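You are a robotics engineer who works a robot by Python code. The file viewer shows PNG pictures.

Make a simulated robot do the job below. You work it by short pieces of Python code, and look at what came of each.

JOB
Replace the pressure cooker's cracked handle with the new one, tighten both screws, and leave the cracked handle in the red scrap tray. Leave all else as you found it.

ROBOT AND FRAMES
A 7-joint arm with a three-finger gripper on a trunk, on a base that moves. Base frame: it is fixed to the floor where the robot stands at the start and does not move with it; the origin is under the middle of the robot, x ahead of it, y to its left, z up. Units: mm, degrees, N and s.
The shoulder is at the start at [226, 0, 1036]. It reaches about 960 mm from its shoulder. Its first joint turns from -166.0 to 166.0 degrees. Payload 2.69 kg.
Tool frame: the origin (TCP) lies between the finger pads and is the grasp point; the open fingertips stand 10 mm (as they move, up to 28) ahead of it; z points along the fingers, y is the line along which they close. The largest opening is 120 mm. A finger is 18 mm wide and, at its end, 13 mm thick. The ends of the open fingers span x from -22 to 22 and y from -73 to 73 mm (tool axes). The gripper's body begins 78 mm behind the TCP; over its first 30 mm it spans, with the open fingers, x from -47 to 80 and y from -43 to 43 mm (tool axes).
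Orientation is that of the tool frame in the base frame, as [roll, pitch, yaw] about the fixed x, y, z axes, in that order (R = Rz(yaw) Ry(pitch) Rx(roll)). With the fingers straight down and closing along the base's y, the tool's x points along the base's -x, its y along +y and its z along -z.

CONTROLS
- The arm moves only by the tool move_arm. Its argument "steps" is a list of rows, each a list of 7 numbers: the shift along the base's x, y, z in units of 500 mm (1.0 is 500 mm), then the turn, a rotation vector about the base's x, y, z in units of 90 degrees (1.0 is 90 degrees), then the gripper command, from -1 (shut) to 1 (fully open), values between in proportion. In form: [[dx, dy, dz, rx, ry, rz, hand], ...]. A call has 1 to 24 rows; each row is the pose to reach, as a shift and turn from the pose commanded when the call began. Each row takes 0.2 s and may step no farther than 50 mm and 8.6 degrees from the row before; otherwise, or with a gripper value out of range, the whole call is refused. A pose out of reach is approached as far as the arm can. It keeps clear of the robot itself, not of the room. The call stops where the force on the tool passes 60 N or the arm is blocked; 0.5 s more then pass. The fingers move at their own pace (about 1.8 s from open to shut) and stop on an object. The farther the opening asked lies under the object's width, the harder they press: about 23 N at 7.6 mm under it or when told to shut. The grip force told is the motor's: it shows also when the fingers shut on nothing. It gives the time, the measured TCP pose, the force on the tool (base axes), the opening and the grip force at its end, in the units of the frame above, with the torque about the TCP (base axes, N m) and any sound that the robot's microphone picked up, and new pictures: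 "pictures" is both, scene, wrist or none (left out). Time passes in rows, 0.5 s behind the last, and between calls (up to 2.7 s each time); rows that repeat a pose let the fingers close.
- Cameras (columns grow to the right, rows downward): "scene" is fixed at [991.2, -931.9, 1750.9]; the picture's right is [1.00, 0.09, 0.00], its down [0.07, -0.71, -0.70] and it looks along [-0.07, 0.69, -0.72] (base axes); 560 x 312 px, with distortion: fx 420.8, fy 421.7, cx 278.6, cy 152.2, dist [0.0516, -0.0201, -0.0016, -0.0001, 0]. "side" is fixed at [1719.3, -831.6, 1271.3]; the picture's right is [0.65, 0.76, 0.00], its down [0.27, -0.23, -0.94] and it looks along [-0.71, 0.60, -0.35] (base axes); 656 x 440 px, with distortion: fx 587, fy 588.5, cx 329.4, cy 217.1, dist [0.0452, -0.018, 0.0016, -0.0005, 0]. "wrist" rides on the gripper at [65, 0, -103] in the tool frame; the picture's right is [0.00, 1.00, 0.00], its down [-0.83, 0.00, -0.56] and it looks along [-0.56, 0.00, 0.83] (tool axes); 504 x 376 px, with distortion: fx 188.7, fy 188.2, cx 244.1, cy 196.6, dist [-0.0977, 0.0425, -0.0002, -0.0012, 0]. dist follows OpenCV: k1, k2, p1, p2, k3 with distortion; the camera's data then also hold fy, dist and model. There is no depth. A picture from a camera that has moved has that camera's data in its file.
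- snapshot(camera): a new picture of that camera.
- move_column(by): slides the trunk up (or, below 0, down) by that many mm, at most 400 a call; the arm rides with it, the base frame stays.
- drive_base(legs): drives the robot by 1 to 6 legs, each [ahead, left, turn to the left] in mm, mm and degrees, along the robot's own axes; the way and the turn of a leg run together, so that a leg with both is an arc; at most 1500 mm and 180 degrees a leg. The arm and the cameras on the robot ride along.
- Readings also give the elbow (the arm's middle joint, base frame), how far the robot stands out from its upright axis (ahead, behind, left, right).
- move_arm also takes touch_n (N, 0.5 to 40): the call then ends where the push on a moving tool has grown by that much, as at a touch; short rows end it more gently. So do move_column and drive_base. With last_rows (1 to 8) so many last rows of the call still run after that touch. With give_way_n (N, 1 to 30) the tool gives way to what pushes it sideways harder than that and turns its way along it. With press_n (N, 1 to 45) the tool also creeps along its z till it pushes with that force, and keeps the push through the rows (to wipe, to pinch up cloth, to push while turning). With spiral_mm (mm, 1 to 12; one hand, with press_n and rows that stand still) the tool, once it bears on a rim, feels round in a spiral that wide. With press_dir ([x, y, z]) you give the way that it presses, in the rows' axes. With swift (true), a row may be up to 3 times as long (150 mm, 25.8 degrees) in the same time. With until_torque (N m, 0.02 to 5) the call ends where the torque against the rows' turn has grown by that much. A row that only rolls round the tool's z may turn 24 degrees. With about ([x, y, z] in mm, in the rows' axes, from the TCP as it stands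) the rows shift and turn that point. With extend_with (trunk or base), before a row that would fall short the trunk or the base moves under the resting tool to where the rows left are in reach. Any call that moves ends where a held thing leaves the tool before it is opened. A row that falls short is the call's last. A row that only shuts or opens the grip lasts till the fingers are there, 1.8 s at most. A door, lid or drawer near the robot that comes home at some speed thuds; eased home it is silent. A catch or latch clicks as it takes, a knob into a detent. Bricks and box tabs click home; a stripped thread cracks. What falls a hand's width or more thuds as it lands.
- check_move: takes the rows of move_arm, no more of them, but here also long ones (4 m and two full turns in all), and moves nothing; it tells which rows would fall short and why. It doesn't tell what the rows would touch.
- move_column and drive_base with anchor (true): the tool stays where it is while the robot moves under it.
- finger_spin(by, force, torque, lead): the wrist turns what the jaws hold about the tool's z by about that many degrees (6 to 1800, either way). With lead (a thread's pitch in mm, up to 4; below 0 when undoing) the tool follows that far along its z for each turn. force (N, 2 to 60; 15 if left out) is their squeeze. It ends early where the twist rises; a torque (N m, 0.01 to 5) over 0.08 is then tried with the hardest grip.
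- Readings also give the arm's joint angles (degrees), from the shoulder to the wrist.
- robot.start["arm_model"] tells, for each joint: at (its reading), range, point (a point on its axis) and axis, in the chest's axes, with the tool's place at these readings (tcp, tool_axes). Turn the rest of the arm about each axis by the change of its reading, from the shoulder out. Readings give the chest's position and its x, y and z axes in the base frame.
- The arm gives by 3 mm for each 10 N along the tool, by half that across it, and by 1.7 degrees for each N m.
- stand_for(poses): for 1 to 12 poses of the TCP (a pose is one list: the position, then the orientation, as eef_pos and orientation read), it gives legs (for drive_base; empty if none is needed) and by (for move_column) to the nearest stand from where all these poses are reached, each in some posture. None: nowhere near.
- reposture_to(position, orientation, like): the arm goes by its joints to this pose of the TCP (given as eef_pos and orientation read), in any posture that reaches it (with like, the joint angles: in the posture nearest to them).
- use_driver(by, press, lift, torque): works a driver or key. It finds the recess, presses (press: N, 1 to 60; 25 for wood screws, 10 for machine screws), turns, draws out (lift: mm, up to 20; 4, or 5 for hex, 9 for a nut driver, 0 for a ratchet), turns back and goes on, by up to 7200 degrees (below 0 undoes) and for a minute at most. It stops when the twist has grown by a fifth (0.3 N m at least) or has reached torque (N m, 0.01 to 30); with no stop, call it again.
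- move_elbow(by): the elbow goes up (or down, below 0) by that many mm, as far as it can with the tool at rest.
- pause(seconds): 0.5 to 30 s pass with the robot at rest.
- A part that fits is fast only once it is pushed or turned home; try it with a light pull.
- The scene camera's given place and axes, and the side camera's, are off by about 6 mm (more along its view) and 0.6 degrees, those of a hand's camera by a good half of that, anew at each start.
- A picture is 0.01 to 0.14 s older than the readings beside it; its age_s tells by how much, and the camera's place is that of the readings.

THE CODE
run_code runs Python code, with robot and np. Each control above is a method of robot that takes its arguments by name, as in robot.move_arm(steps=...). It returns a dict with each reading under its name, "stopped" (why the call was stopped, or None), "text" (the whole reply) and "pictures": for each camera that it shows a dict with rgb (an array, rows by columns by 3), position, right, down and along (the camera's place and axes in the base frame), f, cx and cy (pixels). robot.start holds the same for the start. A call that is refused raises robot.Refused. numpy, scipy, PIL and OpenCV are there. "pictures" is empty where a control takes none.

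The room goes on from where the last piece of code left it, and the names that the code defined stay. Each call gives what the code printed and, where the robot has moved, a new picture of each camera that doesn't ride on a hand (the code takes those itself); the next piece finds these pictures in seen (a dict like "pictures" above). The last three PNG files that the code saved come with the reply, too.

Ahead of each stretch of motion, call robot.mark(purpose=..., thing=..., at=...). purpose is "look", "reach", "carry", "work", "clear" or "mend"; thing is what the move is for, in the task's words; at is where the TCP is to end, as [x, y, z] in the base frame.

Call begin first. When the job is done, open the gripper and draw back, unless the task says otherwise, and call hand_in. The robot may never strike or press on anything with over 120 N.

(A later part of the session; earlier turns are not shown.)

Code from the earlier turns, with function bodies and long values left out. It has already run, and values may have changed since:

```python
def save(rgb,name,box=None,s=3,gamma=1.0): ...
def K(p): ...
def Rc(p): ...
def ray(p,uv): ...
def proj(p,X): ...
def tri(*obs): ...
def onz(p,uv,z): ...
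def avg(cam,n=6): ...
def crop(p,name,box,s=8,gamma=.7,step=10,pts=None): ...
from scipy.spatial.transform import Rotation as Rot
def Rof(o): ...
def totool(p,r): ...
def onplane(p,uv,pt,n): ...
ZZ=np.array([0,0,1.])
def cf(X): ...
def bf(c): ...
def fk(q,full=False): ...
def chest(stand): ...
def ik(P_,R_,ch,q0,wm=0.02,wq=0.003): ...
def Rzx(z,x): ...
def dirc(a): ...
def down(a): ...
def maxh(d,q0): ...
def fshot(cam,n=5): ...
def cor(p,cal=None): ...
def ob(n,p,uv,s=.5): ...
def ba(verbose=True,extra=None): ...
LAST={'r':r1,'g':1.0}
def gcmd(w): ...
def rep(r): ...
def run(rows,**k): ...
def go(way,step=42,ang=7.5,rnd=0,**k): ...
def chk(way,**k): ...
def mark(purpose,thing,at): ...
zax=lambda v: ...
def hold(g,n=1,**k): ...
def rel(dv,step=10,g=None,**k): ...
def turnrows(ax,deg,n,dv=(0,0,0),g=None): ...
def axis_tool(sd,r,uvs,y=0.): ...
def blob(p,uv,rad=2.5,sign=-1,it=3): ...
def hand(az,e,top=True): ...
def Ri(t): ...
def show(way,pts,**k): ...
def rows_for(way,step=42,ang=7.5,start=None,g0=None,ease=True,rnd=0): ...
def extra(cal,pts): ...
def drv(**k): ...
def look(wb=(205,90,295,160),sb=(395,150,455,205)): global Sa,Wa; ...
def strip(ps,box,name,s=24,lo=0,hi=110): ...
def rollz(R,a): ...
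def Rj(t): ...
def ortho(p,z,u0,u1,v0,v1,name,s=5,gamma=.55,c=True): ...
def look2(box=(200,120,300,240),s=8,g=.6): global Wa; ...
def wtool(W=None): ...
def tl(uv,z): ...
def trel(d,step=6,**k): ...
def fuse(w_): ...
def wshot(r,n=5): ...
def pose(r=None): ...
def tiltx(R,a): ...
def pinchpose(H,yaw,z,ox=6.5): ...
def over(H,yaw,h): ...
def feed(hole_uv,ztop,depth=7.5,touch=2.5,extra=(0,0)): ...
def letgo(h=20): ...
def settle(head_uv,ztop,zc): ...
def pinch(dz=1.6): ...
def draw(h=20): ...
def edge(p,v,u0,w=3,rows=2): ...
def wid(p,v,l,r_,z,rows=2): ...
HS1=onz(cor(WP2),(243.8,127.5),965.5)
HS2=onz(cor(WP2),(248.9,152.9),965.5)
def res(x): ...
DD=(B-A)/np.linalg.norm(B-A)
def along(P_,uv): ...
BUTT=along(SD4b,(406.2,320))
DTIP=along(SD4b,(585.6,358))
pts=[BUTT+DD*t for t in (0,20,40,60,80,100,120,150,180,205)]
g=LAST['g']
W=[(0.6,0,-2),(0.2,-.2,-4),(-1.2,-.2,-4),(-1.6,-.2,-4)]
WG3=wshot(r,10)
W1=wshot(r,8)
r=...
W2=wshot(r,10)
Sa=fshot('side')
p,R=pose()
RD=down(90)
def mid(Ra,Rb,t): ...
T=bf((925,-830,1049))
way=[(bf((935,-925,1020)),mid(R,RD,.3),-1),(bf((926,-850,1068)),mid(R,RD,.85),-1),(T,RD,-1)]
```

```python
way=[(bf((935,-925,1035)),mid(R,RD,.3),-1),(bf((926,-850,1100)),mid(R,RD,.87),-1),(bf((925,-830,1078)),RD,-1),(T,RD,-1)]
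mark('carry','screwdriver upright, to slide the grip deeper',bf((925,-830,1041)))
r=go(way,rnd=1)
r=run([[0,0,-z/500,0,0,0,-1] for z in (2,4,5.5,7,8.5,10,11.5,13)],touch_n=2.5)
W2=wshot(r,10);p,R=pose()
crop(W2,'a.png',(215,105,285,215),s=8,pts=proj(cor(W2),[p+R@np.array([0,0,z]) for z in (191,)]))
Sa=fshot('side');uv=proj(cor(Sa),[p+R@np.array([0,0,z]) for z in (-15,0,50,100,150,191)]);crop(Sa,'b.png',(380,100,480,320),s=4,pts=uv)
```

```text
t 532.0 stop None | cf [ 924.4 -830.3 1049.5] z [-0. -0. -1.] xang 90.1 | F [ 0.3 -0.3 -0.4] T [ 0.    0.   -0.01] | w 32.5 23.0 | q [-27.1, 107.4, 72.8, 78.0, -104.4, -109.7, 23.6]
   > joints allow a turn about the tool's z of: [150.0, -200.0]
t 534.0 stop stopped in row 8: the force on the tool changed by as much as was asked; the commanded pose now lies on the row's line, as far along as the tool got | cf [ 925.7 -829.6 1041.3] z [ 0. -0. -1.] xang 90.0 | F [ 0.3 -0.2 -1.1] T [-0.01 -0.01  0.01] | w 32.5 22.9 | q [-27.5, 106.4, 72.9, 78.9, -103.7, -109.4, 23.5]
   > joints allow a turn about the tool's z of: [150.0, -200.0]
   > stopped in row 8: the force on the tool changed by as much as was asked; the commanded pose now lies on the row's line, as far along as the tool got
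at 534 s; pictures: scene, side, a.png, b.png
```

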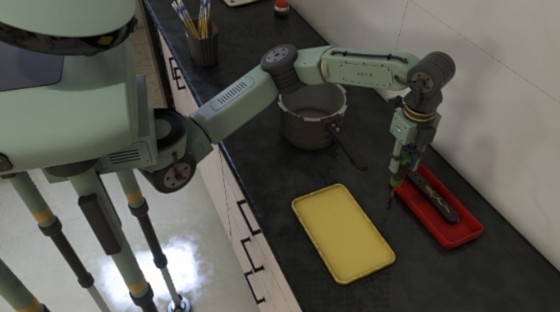

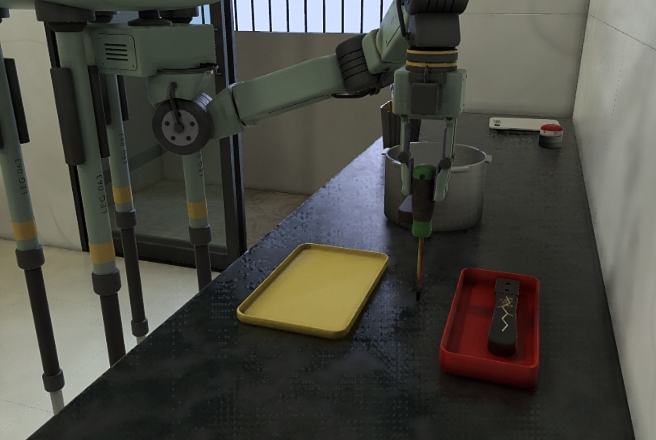

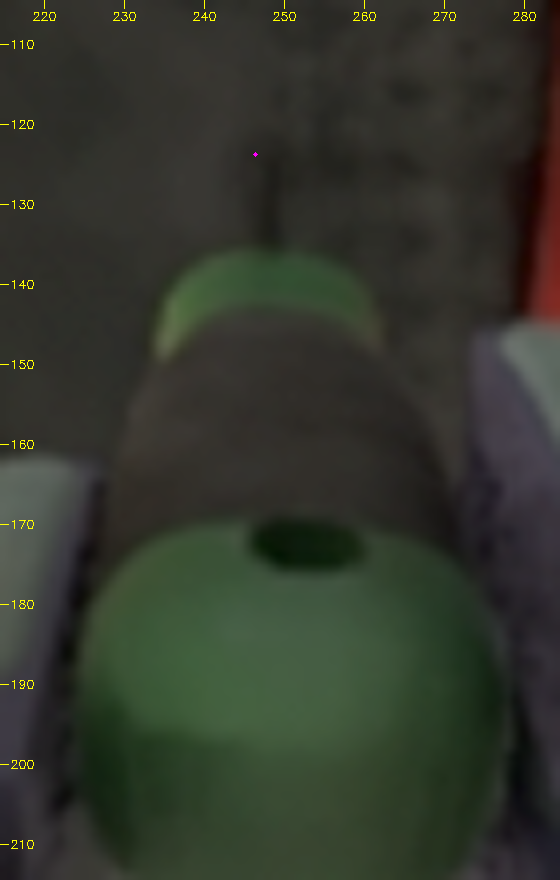

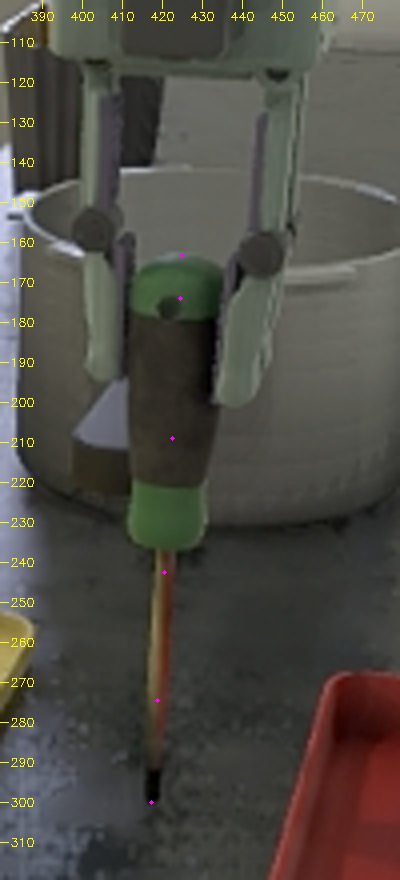

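```python
p,R=pose();g=gcmd(30.3)
mark('work','slide the grip down the screwdriver\'s handle',p-ZZ*25)
r=run([[0,0,-1.5/500,0,0,0,-1],[0,0,-1.5/500,0,0,0,g],[0,0,-1.5/500,0,0,0,g]])
if r['grip_width']<34.5:
    r=run([[0,0,-z/500,0,0,0,g] for z in (2,5,9,13,17,21,24)],touch_n=22)
W2=wshot(r,10);p,R=pose()
crop(W2,'a.png',(215,105,285,260),s=6,pts=proj(cor(W2),[p+R@np.array([0,0,z]) for z in (p[2]-850,)]))
Sa=fshot('side');uv=proj(cor(Sa),[p+R@np.array([0,0,z]) for z in (-15,0,50,100,p[2]-850)]);crop(Sa,'b.png',(380,100,480,320),s=4,pts=uv)
```

```text
t 534.7 stop None | cf [ 924.5 -829.3 1039.8] z [-0.  0. -1.] xang 90.0 | F [-0.5 -1.   0.3] T [ 0.   -0.04  0.  ] | w 32.5 5.9 | q [-27.8, 107.4, 74.2, 79.1, -104.9, -108.2, 23.7]
   > mean force: [-0.04, -0.52, -0.34]
   > joints allow a turn about the tool's z of: [150.0, -200.0]
t 536.7 stop stopped in row 7: the force on the tool changed by as much as was asked; the commanded pose now lies on the row's line, as far along as the tool got | cf [ 924.9 -829.3 1032.3] z [-0. -0. -1.] xang 89.9 | F [-0.5 -0.1 -0.3] T [-0.05 -0.01  0.01] | w 32.1 5.1 | q [-28.1, 106.2, 74.0, 80.1, -104.0, -108.0, 23.4]
   > joints allow a turn about the tool's z of: [150.0, -200.0]
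   > stopped in row 7: the force on the tool changed by as much as was asked; the commanded pose now lies on the row's line, as far along as the tool got
at 537 s; pictures: scene, side, a.png, b.png
```

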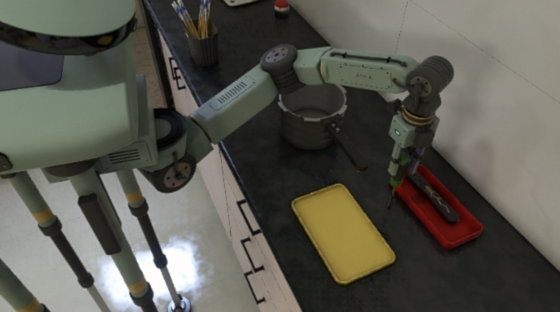

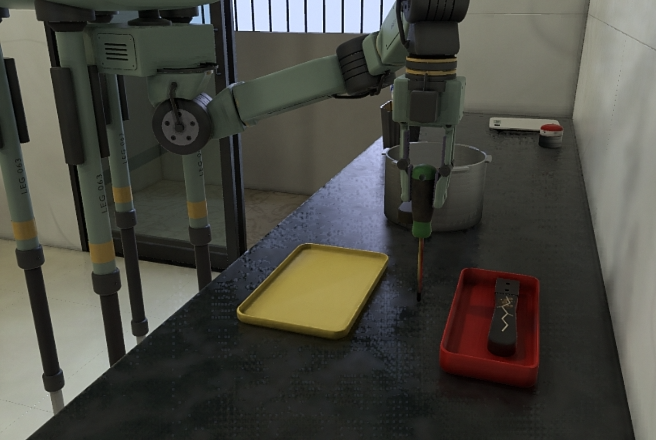

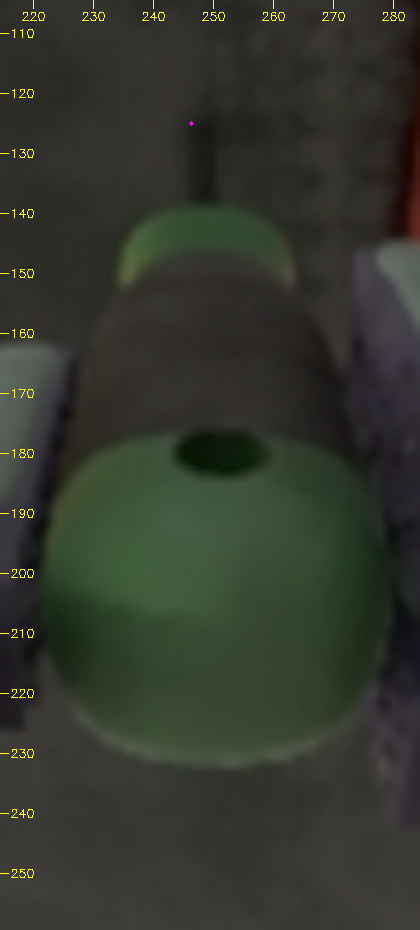

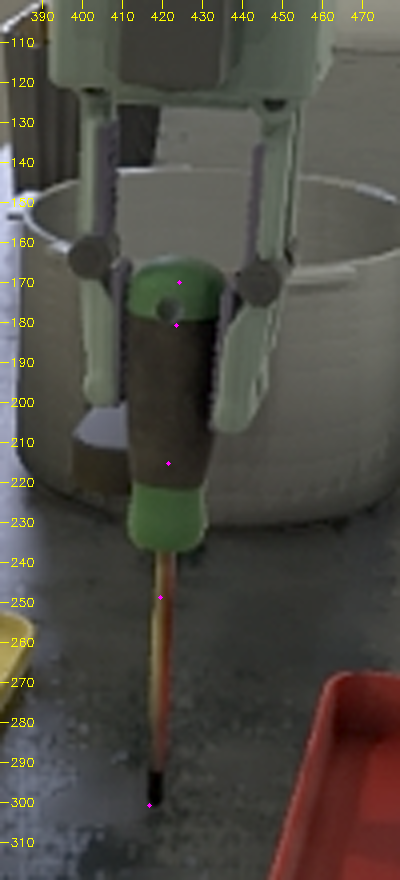

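```python
r=run([[0,0,1/500,0,0,0,-1],[0,0,1/500,0,0,0,-1]])
p,R=pose();TL=182.
T=HS1.copy();T[2]=967.5+TL+14
mark('carry','screwdriver to the front screw',T-ZZ*9)
way=[(bf((925,-815,1130)),RD,-1),(bf((905,-700,1172)),RD,-1),(T+[0,0,6],RD,-1),(T,RD,-1)]
chk(way,rnd=1);show(way,[(0,0,TL)],rnd=1)
```

```text
t 538.0 stop None | cf [ 924.3 -829.1 1034. ] z [-0. -0. -1.] xang 89.9 | F [-0.2  0.5 -1.4] T [-0.03  0.02  0.01] | w 31.6 21.8 | q [-27.9, 106.3, 73.9, 79.9, -104.0, -108.2, 23.3]
   > joints allow a turn about the tool's z of: [150.0, -200.0]
every row is in reach
10 rows
[ 924. -825. 1059.] [ 924. -826.  877.]
[ 925. -821. 1092.] [ 925. -821.  910.]
[ 923. -808. 1123.] [ 923. -808.  941.]
[ 919. -781. 1142.] [ 919. -781.  960.]
[ 913. -746. 1155.] [ 913. -746.  973.]
[ 907. -711. 1166.] [ 907. -711.  984.]
[ 901. -675. 1170.] [ 901. -675.  988.]
[ 895. -638. 1171.] [ 895. -638.  989.]
[ 890. -608. 1168.] [ 890. -608.  986.]
[ 888. -590. 1164.] [ 888. -590.  982.]
at 538 s; pictures: scene, side
```

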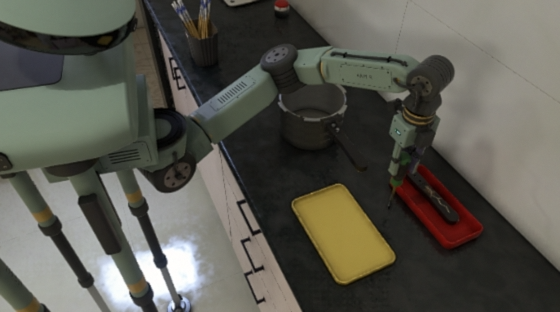

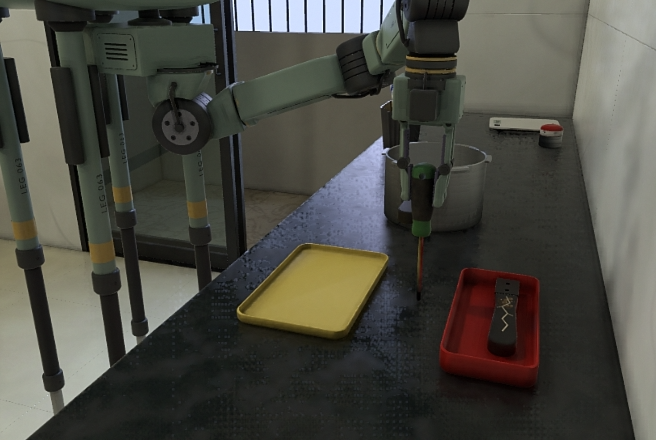

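```python
r=go(way,rnd=1)
W2=wshot(r,14);p,R=pose()
HT1=HS1.copy();HT1[2]=967;HT2=HS2.copy();HT2[2]=967
crop(W2,'a.png',(228,105,268,150),s=20,gamma=.6,pts=proj(cor(W2),[p+R@np.array([0,0,TL]),HT1,HT2]))
Sa=fshot('side',12);uv=proj(cor(Sa),[p+R@np.array([0,0,z]) for z in (120,150,TL)]+[HT1,HT2]);crop(Sa,'b.png',(405,125,450,195),s=14,pts=uv)
Ca=fshot('scene',12);uv=proj(cor(Ca),[p+R@np.array([0,0,z]) for z in (120,150,TL)]+[HT1,HT2]);crop(Ca,'c.png',(318,95,358,145),s=18,pts=uv)
```

```text
t 540.5 stop None | cf [ 887.2 -592.  1163.1] z [-0. -0. -1.] xang 89.9 | F [-0.7  0.  -1.2] T [-0.02  0.03  0.  ] | w 31.6 21.4 | q [-60.8, 119.6, 65.1, 82.3, -119.3, -115.4, 45.0]
   > joints allow a turn about the tool's z of: [120.0, -220.0]
at 540 s; pictures: scene, side, a.png, b.png, c.png
```

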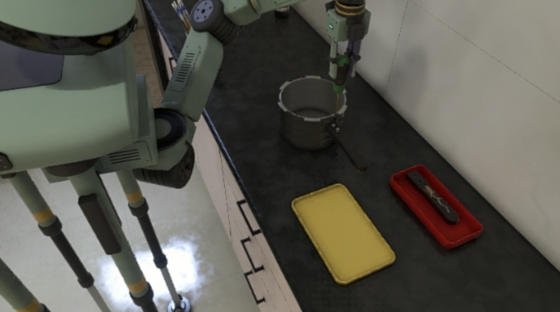

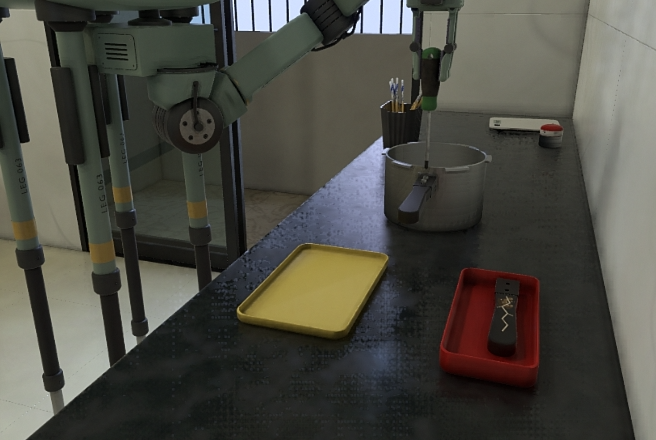

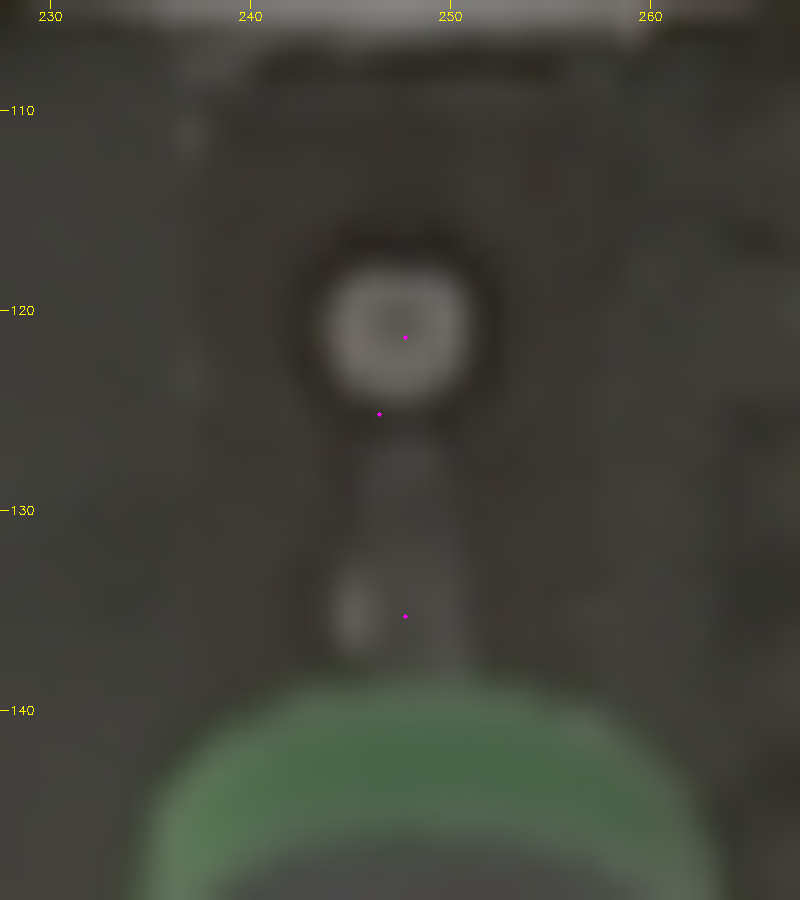

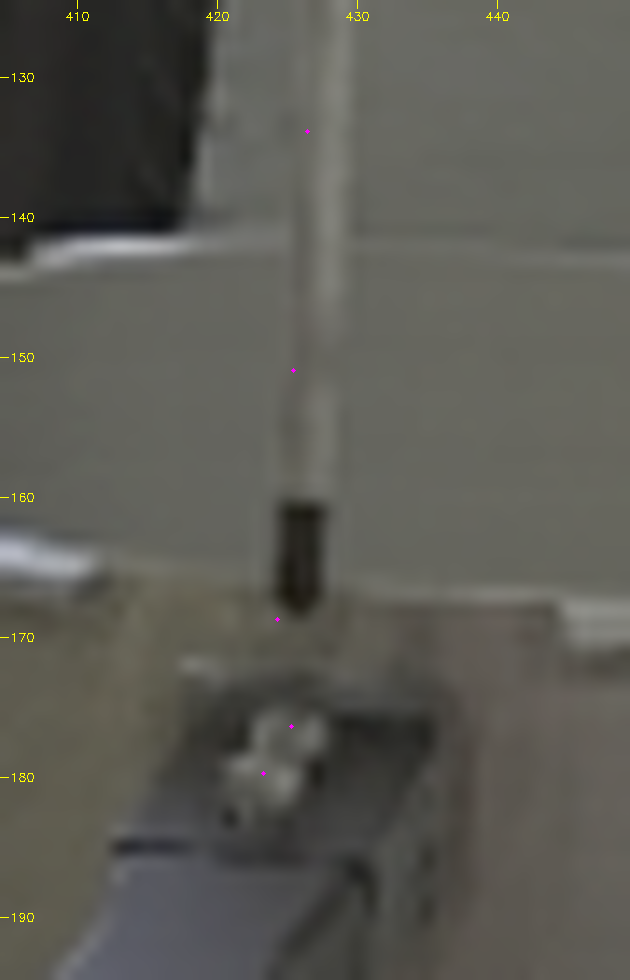

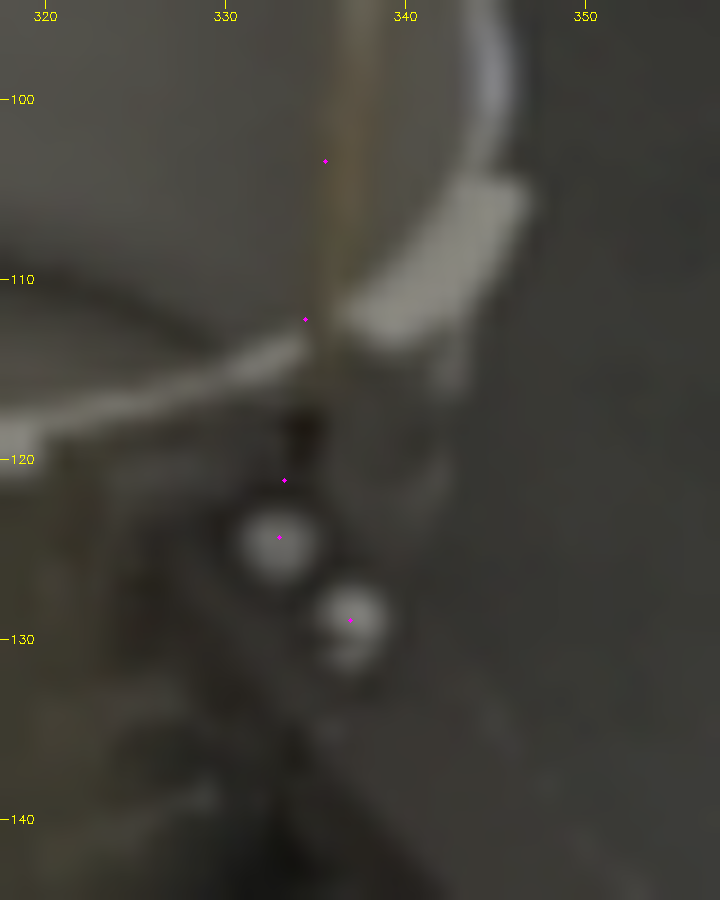

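```python
tp,e1=tri((cor(Sa),(425.8,168.3)),(cor(Ca),(334.1,120.9)),(cor(W2),(247.6,125.6)))
hd,e2=tri((cor(Sa),(425.2,176.6)),(cor(Ca),(333,124.6)),(cor(W2),(247.4,121.1)))
print(cf(tp),e1,cf(hd),e2,cf(hd-tp))
p,R=pose();print(R.T@(tp-p))
# shaft plane checks
for P_,uvs in ((Sa,[(425.9,165),(426.1,161)]),(Ca,[(334.4,118.5),(336.3,108)]),(W2,[(247.6,127.5)])):
    for uv in uvs:
        o,rr=ray(cor(P_),uv);n=np.cross(rr,ZZ);n/=np.linalg.norm(n);print(P_['kind'],cf(n).round(2),round(n@(o-hd),2))
```

```text
[ 887.64 -593.03  982.4 ] [0.5, 0.3, 0.5] [ 887.34 -590.18  966.4 ] [0.2, 0.4, 0.4] [ -0.29   2.85 -16.  ]
[ -0.39   2.07 181.03]
side [0.99 0.16 0.  ] 0.11
side [0.99 0.16 0.  ] 0.06
scene [ 0.82 -0.58  0.  ] 2.04
scene [ 0.82 -0.58  0.  ] 3.42
wrist [-1.   -0.07  0.  ] 0.5
at 540 s; pictures: none, as the robot has not moved
```

```python
def views(pt,name=True):
    global W2,Sa,Ca
    W2=wshot(LAST['r'],14);Sa=fshot('side',12);Ca=fshot('scene',12)
    for P_,nm,hw,s in ((W2,'a.png',14,30),(Sa,'b.png',14,30),(Ca,'c.png',12,35)):
        uv=proj(cor(P_),[pt])[0];u,v=int(uv[0]),int(uv[1]);crop(P_,nm,(u-hw,v-hw-(0 if P_ is W2 else 5),u+hw,v+hw),s=s,gamma=.6,step=2)
d=bf((-.2,3.0,-10.5))
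r=run([list(d*np.array([f,f,h])/500)+[0,0,0,-1] for f,h in ((.6,.2),(1,.55),(1,.85),(1,1))],touch_n=3)
views(hd)
```

```text
t 541.6 stop None | cf [ 887.7 -587.7 1153.7] z [-0. -0. -1.] xang 89.9 | F [ 0.5 -0.3 -0.5] T [0.03 0.01 0.03] | w 31.6 21.9 | q [-61.4, 118.4, 65.4, 83.8, -118.5, -114.7, 44.8]
   > joints allow a turn about the tool's z of: [120.0, -220.0]
at 542 s; pictures: scene, side, a.png, b.png, c.png
```

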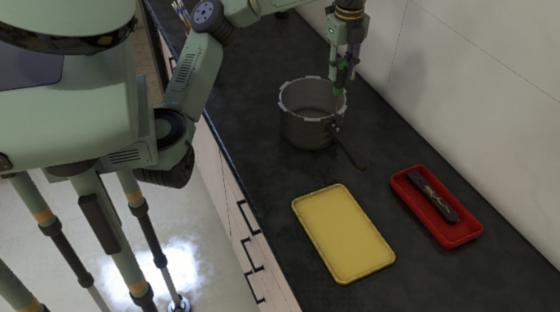

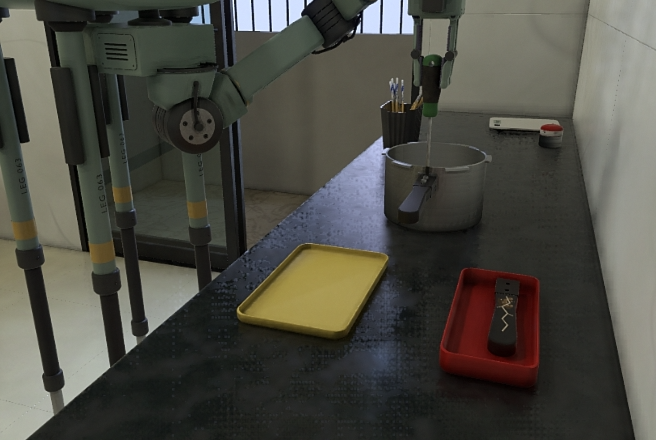

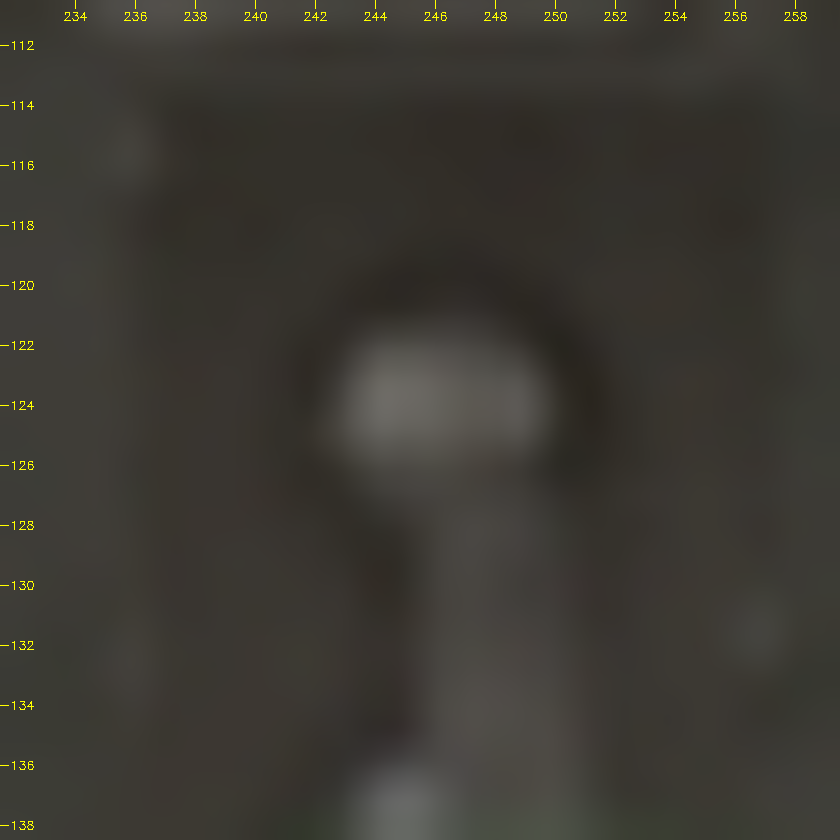

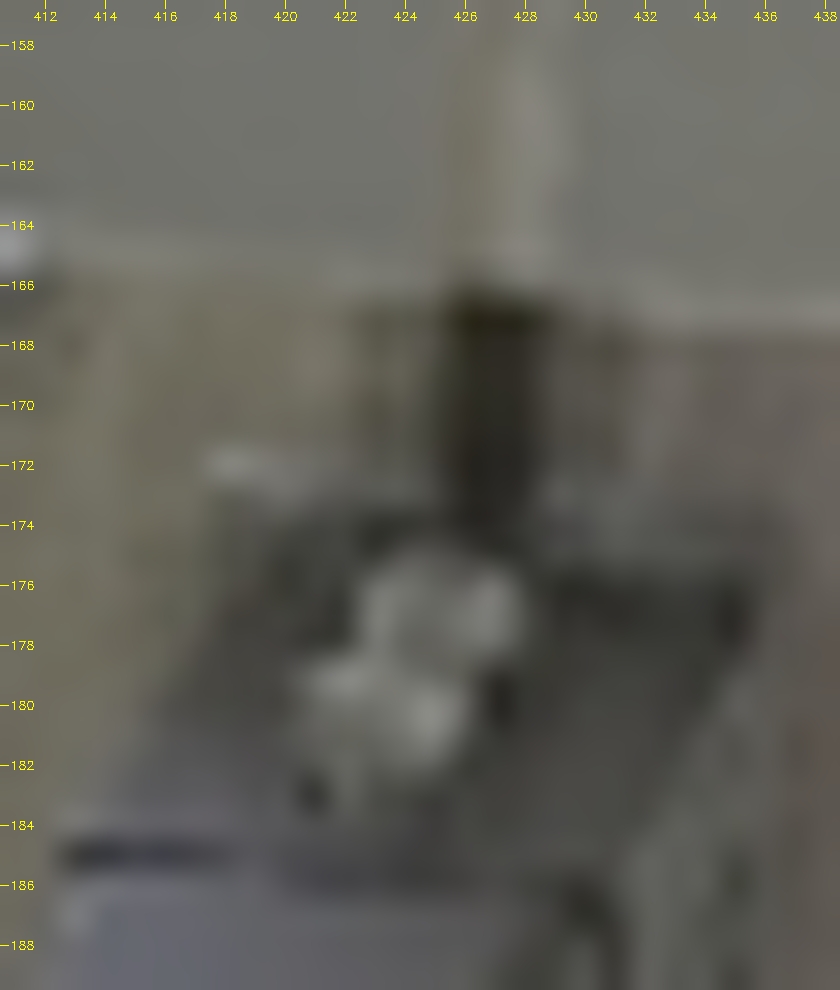

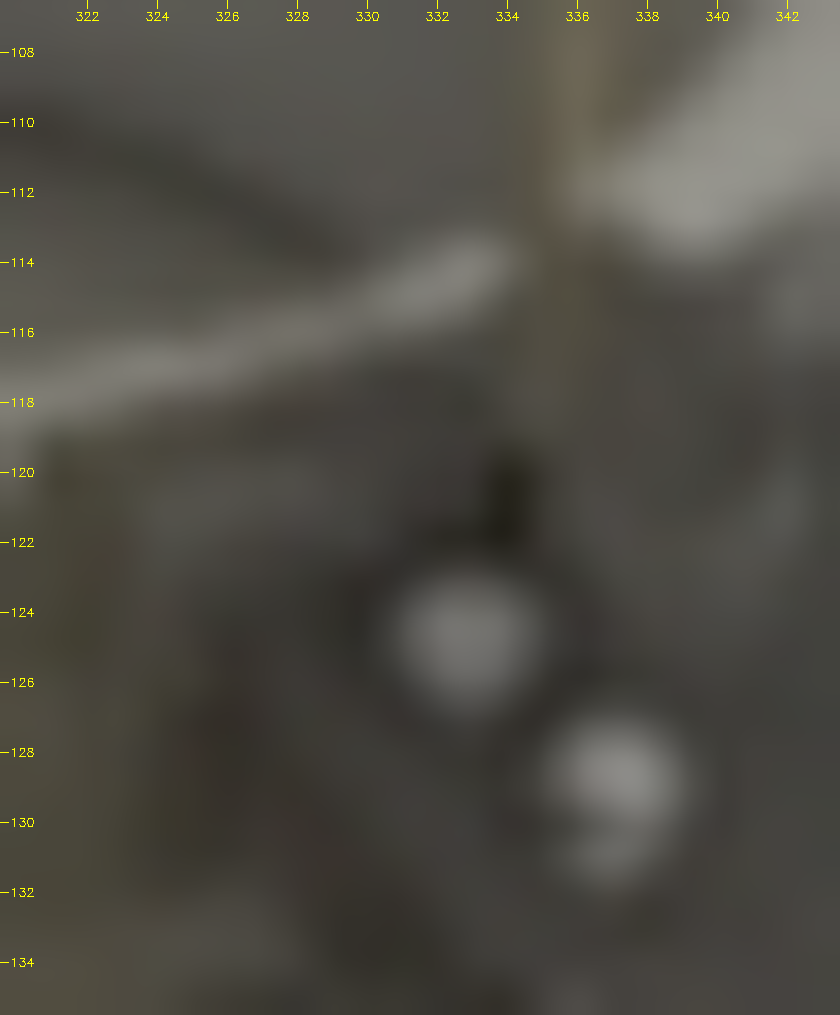

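```python
d=bf((-1.8,-.2,0))
r=run([list(d/500)+[0,0,0,-1]]*2)
views(hd)
```

```text
t 542.1 stop None | cf [ 886.9 -588.8 1151.3] z [-0.  0. -1.] xang 90.2 | F [ 0.1  0.1 -1.5] T [ 0.02  0.01 -0.01] | w 31.6 21.8 | q [-61.5, 118.3, 65.2, 84.2, -118.6, -114.6, 44.5]
   > joints allow a turn about the tool's z of: [120.0, -220.0]
at 542 s; pictures: scene, side, a.png, b.png, c.png
```

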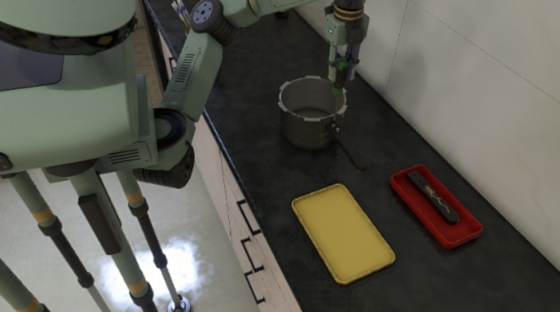

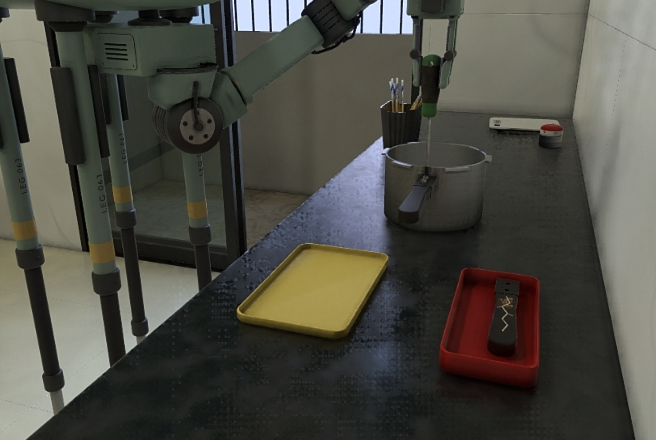

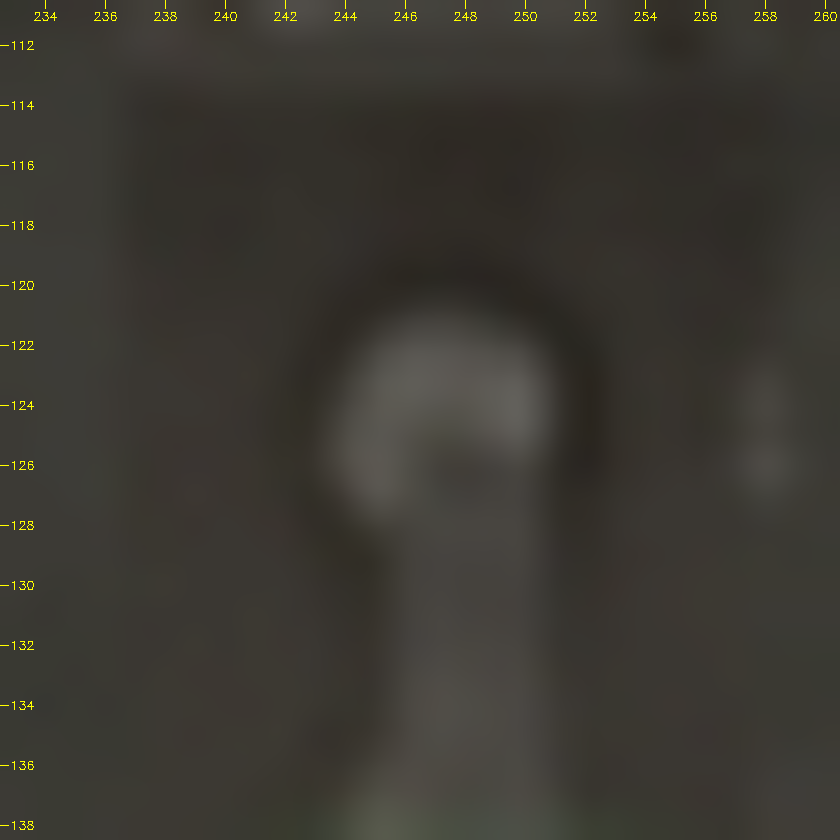

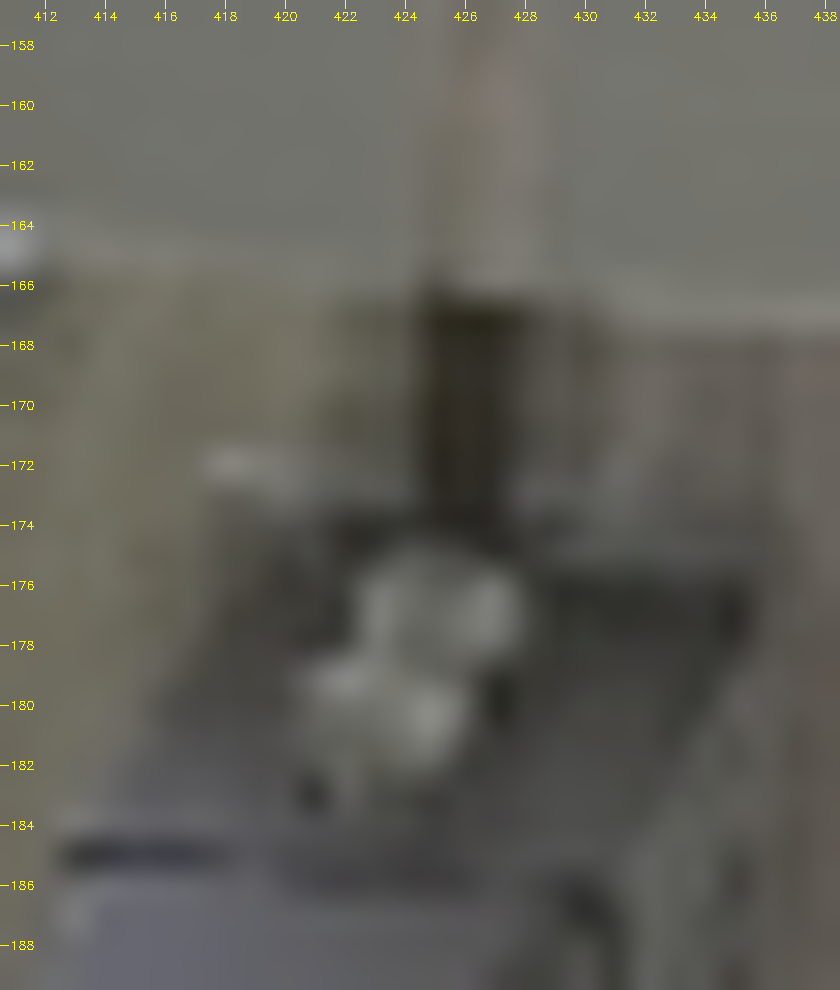

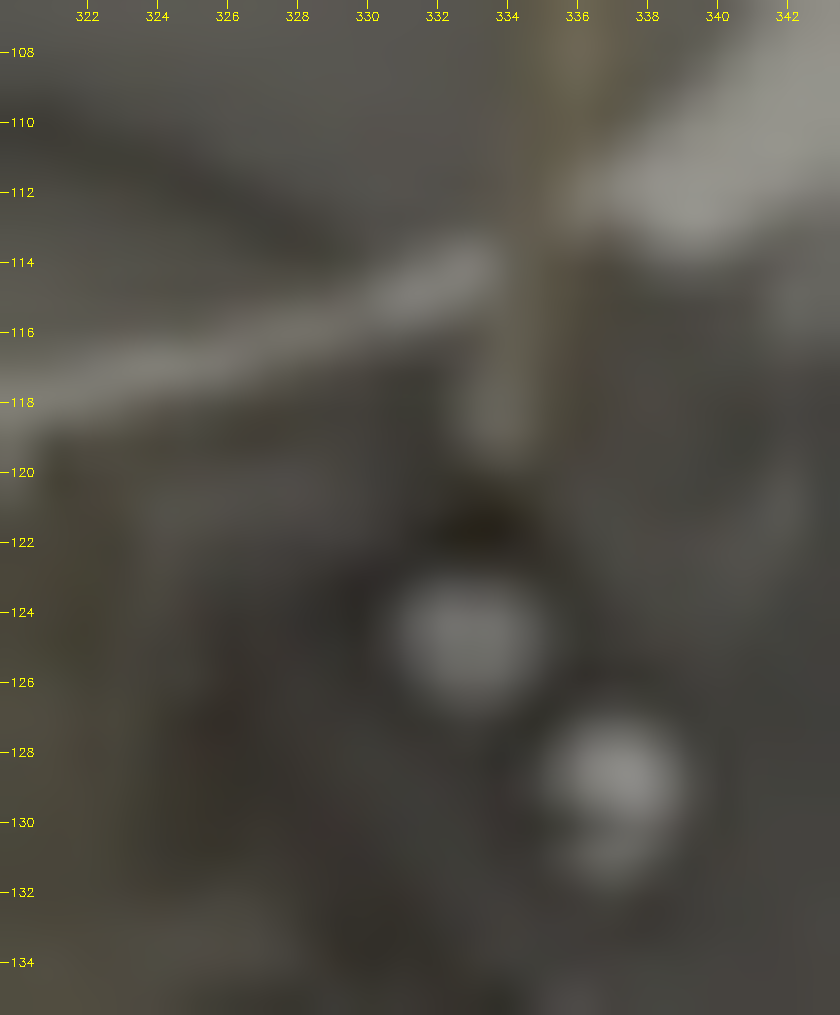

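```python
SB0=Sa
p,R=pose()
mark('work','tighten the front screw',p-ZZ*9)
r=drv(by=2500,press=10,lift=4)
views(hd)
strip([SB0,Sa],(408,160,440,192),'b.png',s=20,lo=10,hi=150)
```

```text
t 601.8 stop None | cf [ 887.2 -589.1 1150.8] z [-0.    0.01 -1.  ] xang 9.6 | F [-0.1  0.8 -1.4] T [-0.    0.01 -0.03] | w 31.6 22.0 | q [-60.3, 117.0, 64.0, 84.1, -116.8, -116.3, 124.0]
   > turned: 857.0
at 602 s; pictures: scene, side, a.png, c.png, b.png
```

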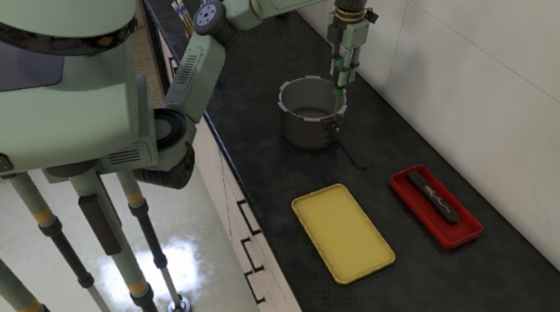

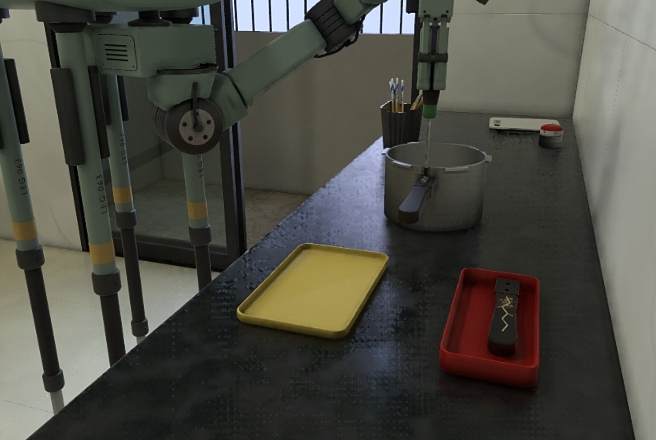

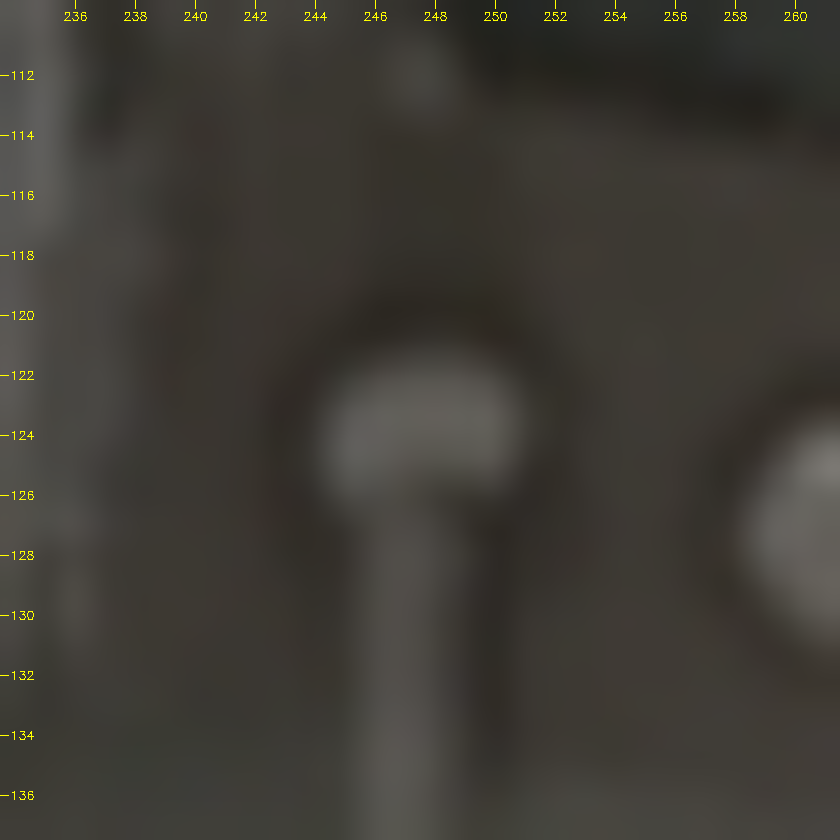

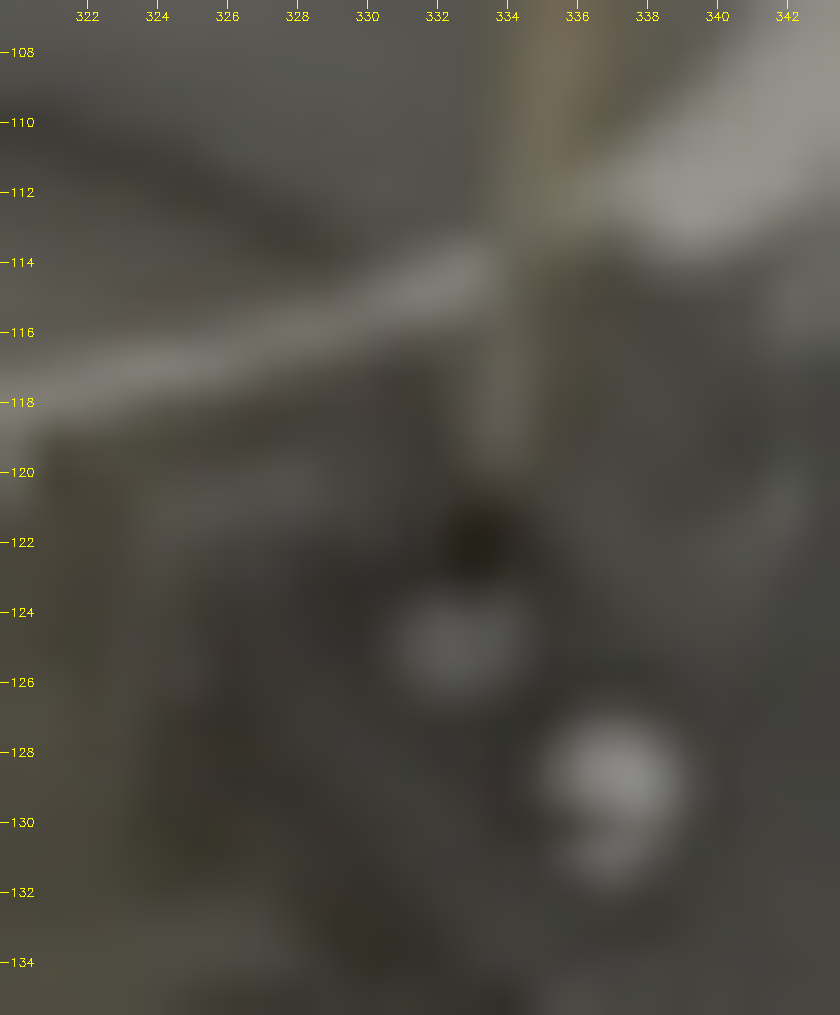

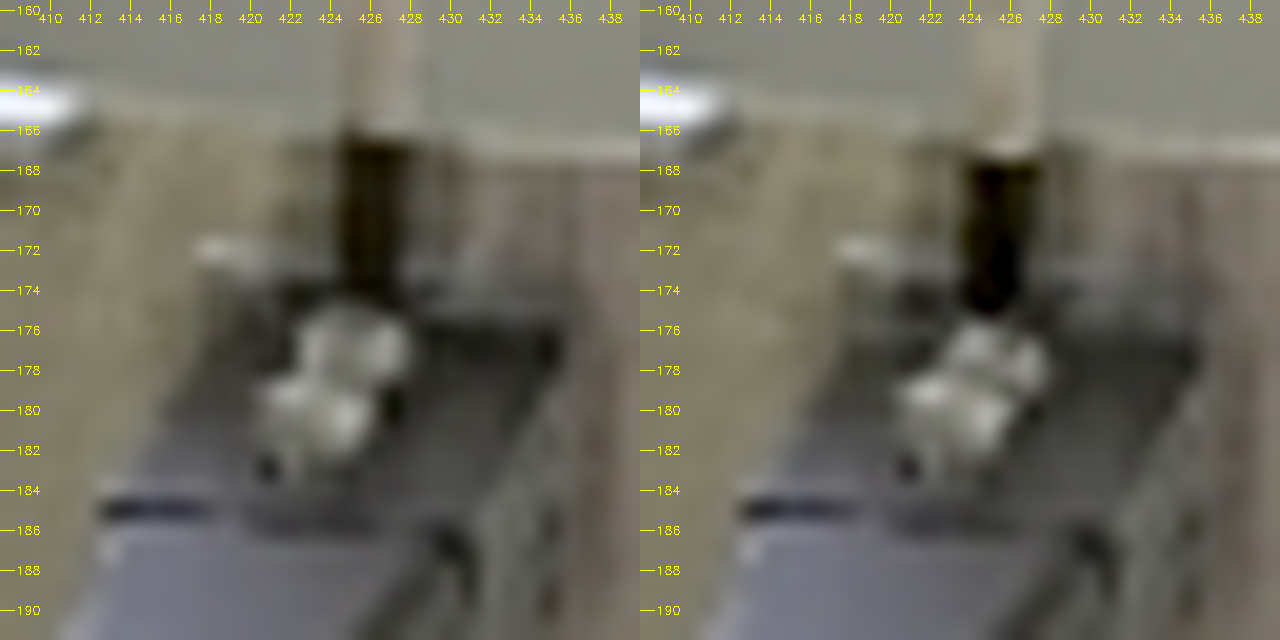

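```python
SB1=Sa
r=drv(by=2500,press=10,lift=4)
views(hd)
strip([SB0,SB1,Sa],(410,162,438,190),'b.png',s=17,lo=10,hi=150)
```

```text
t 649.0 stop None | cf [ 887.4 -590.1 1149.3] z [-0.01  0.02 -1.  ] xang 29.3 | F [ 0.3 -0.2 -0.1] T [-0.01  0.04 -0.01] | w 31.6 22.2 | q [-60.1, 117.0, 64.5, 84.1, -116.8, -116.3, 104.4]
   > turned: 913.0
at 649 s; pictures: scene, side, a.png, c.png, b.png
```

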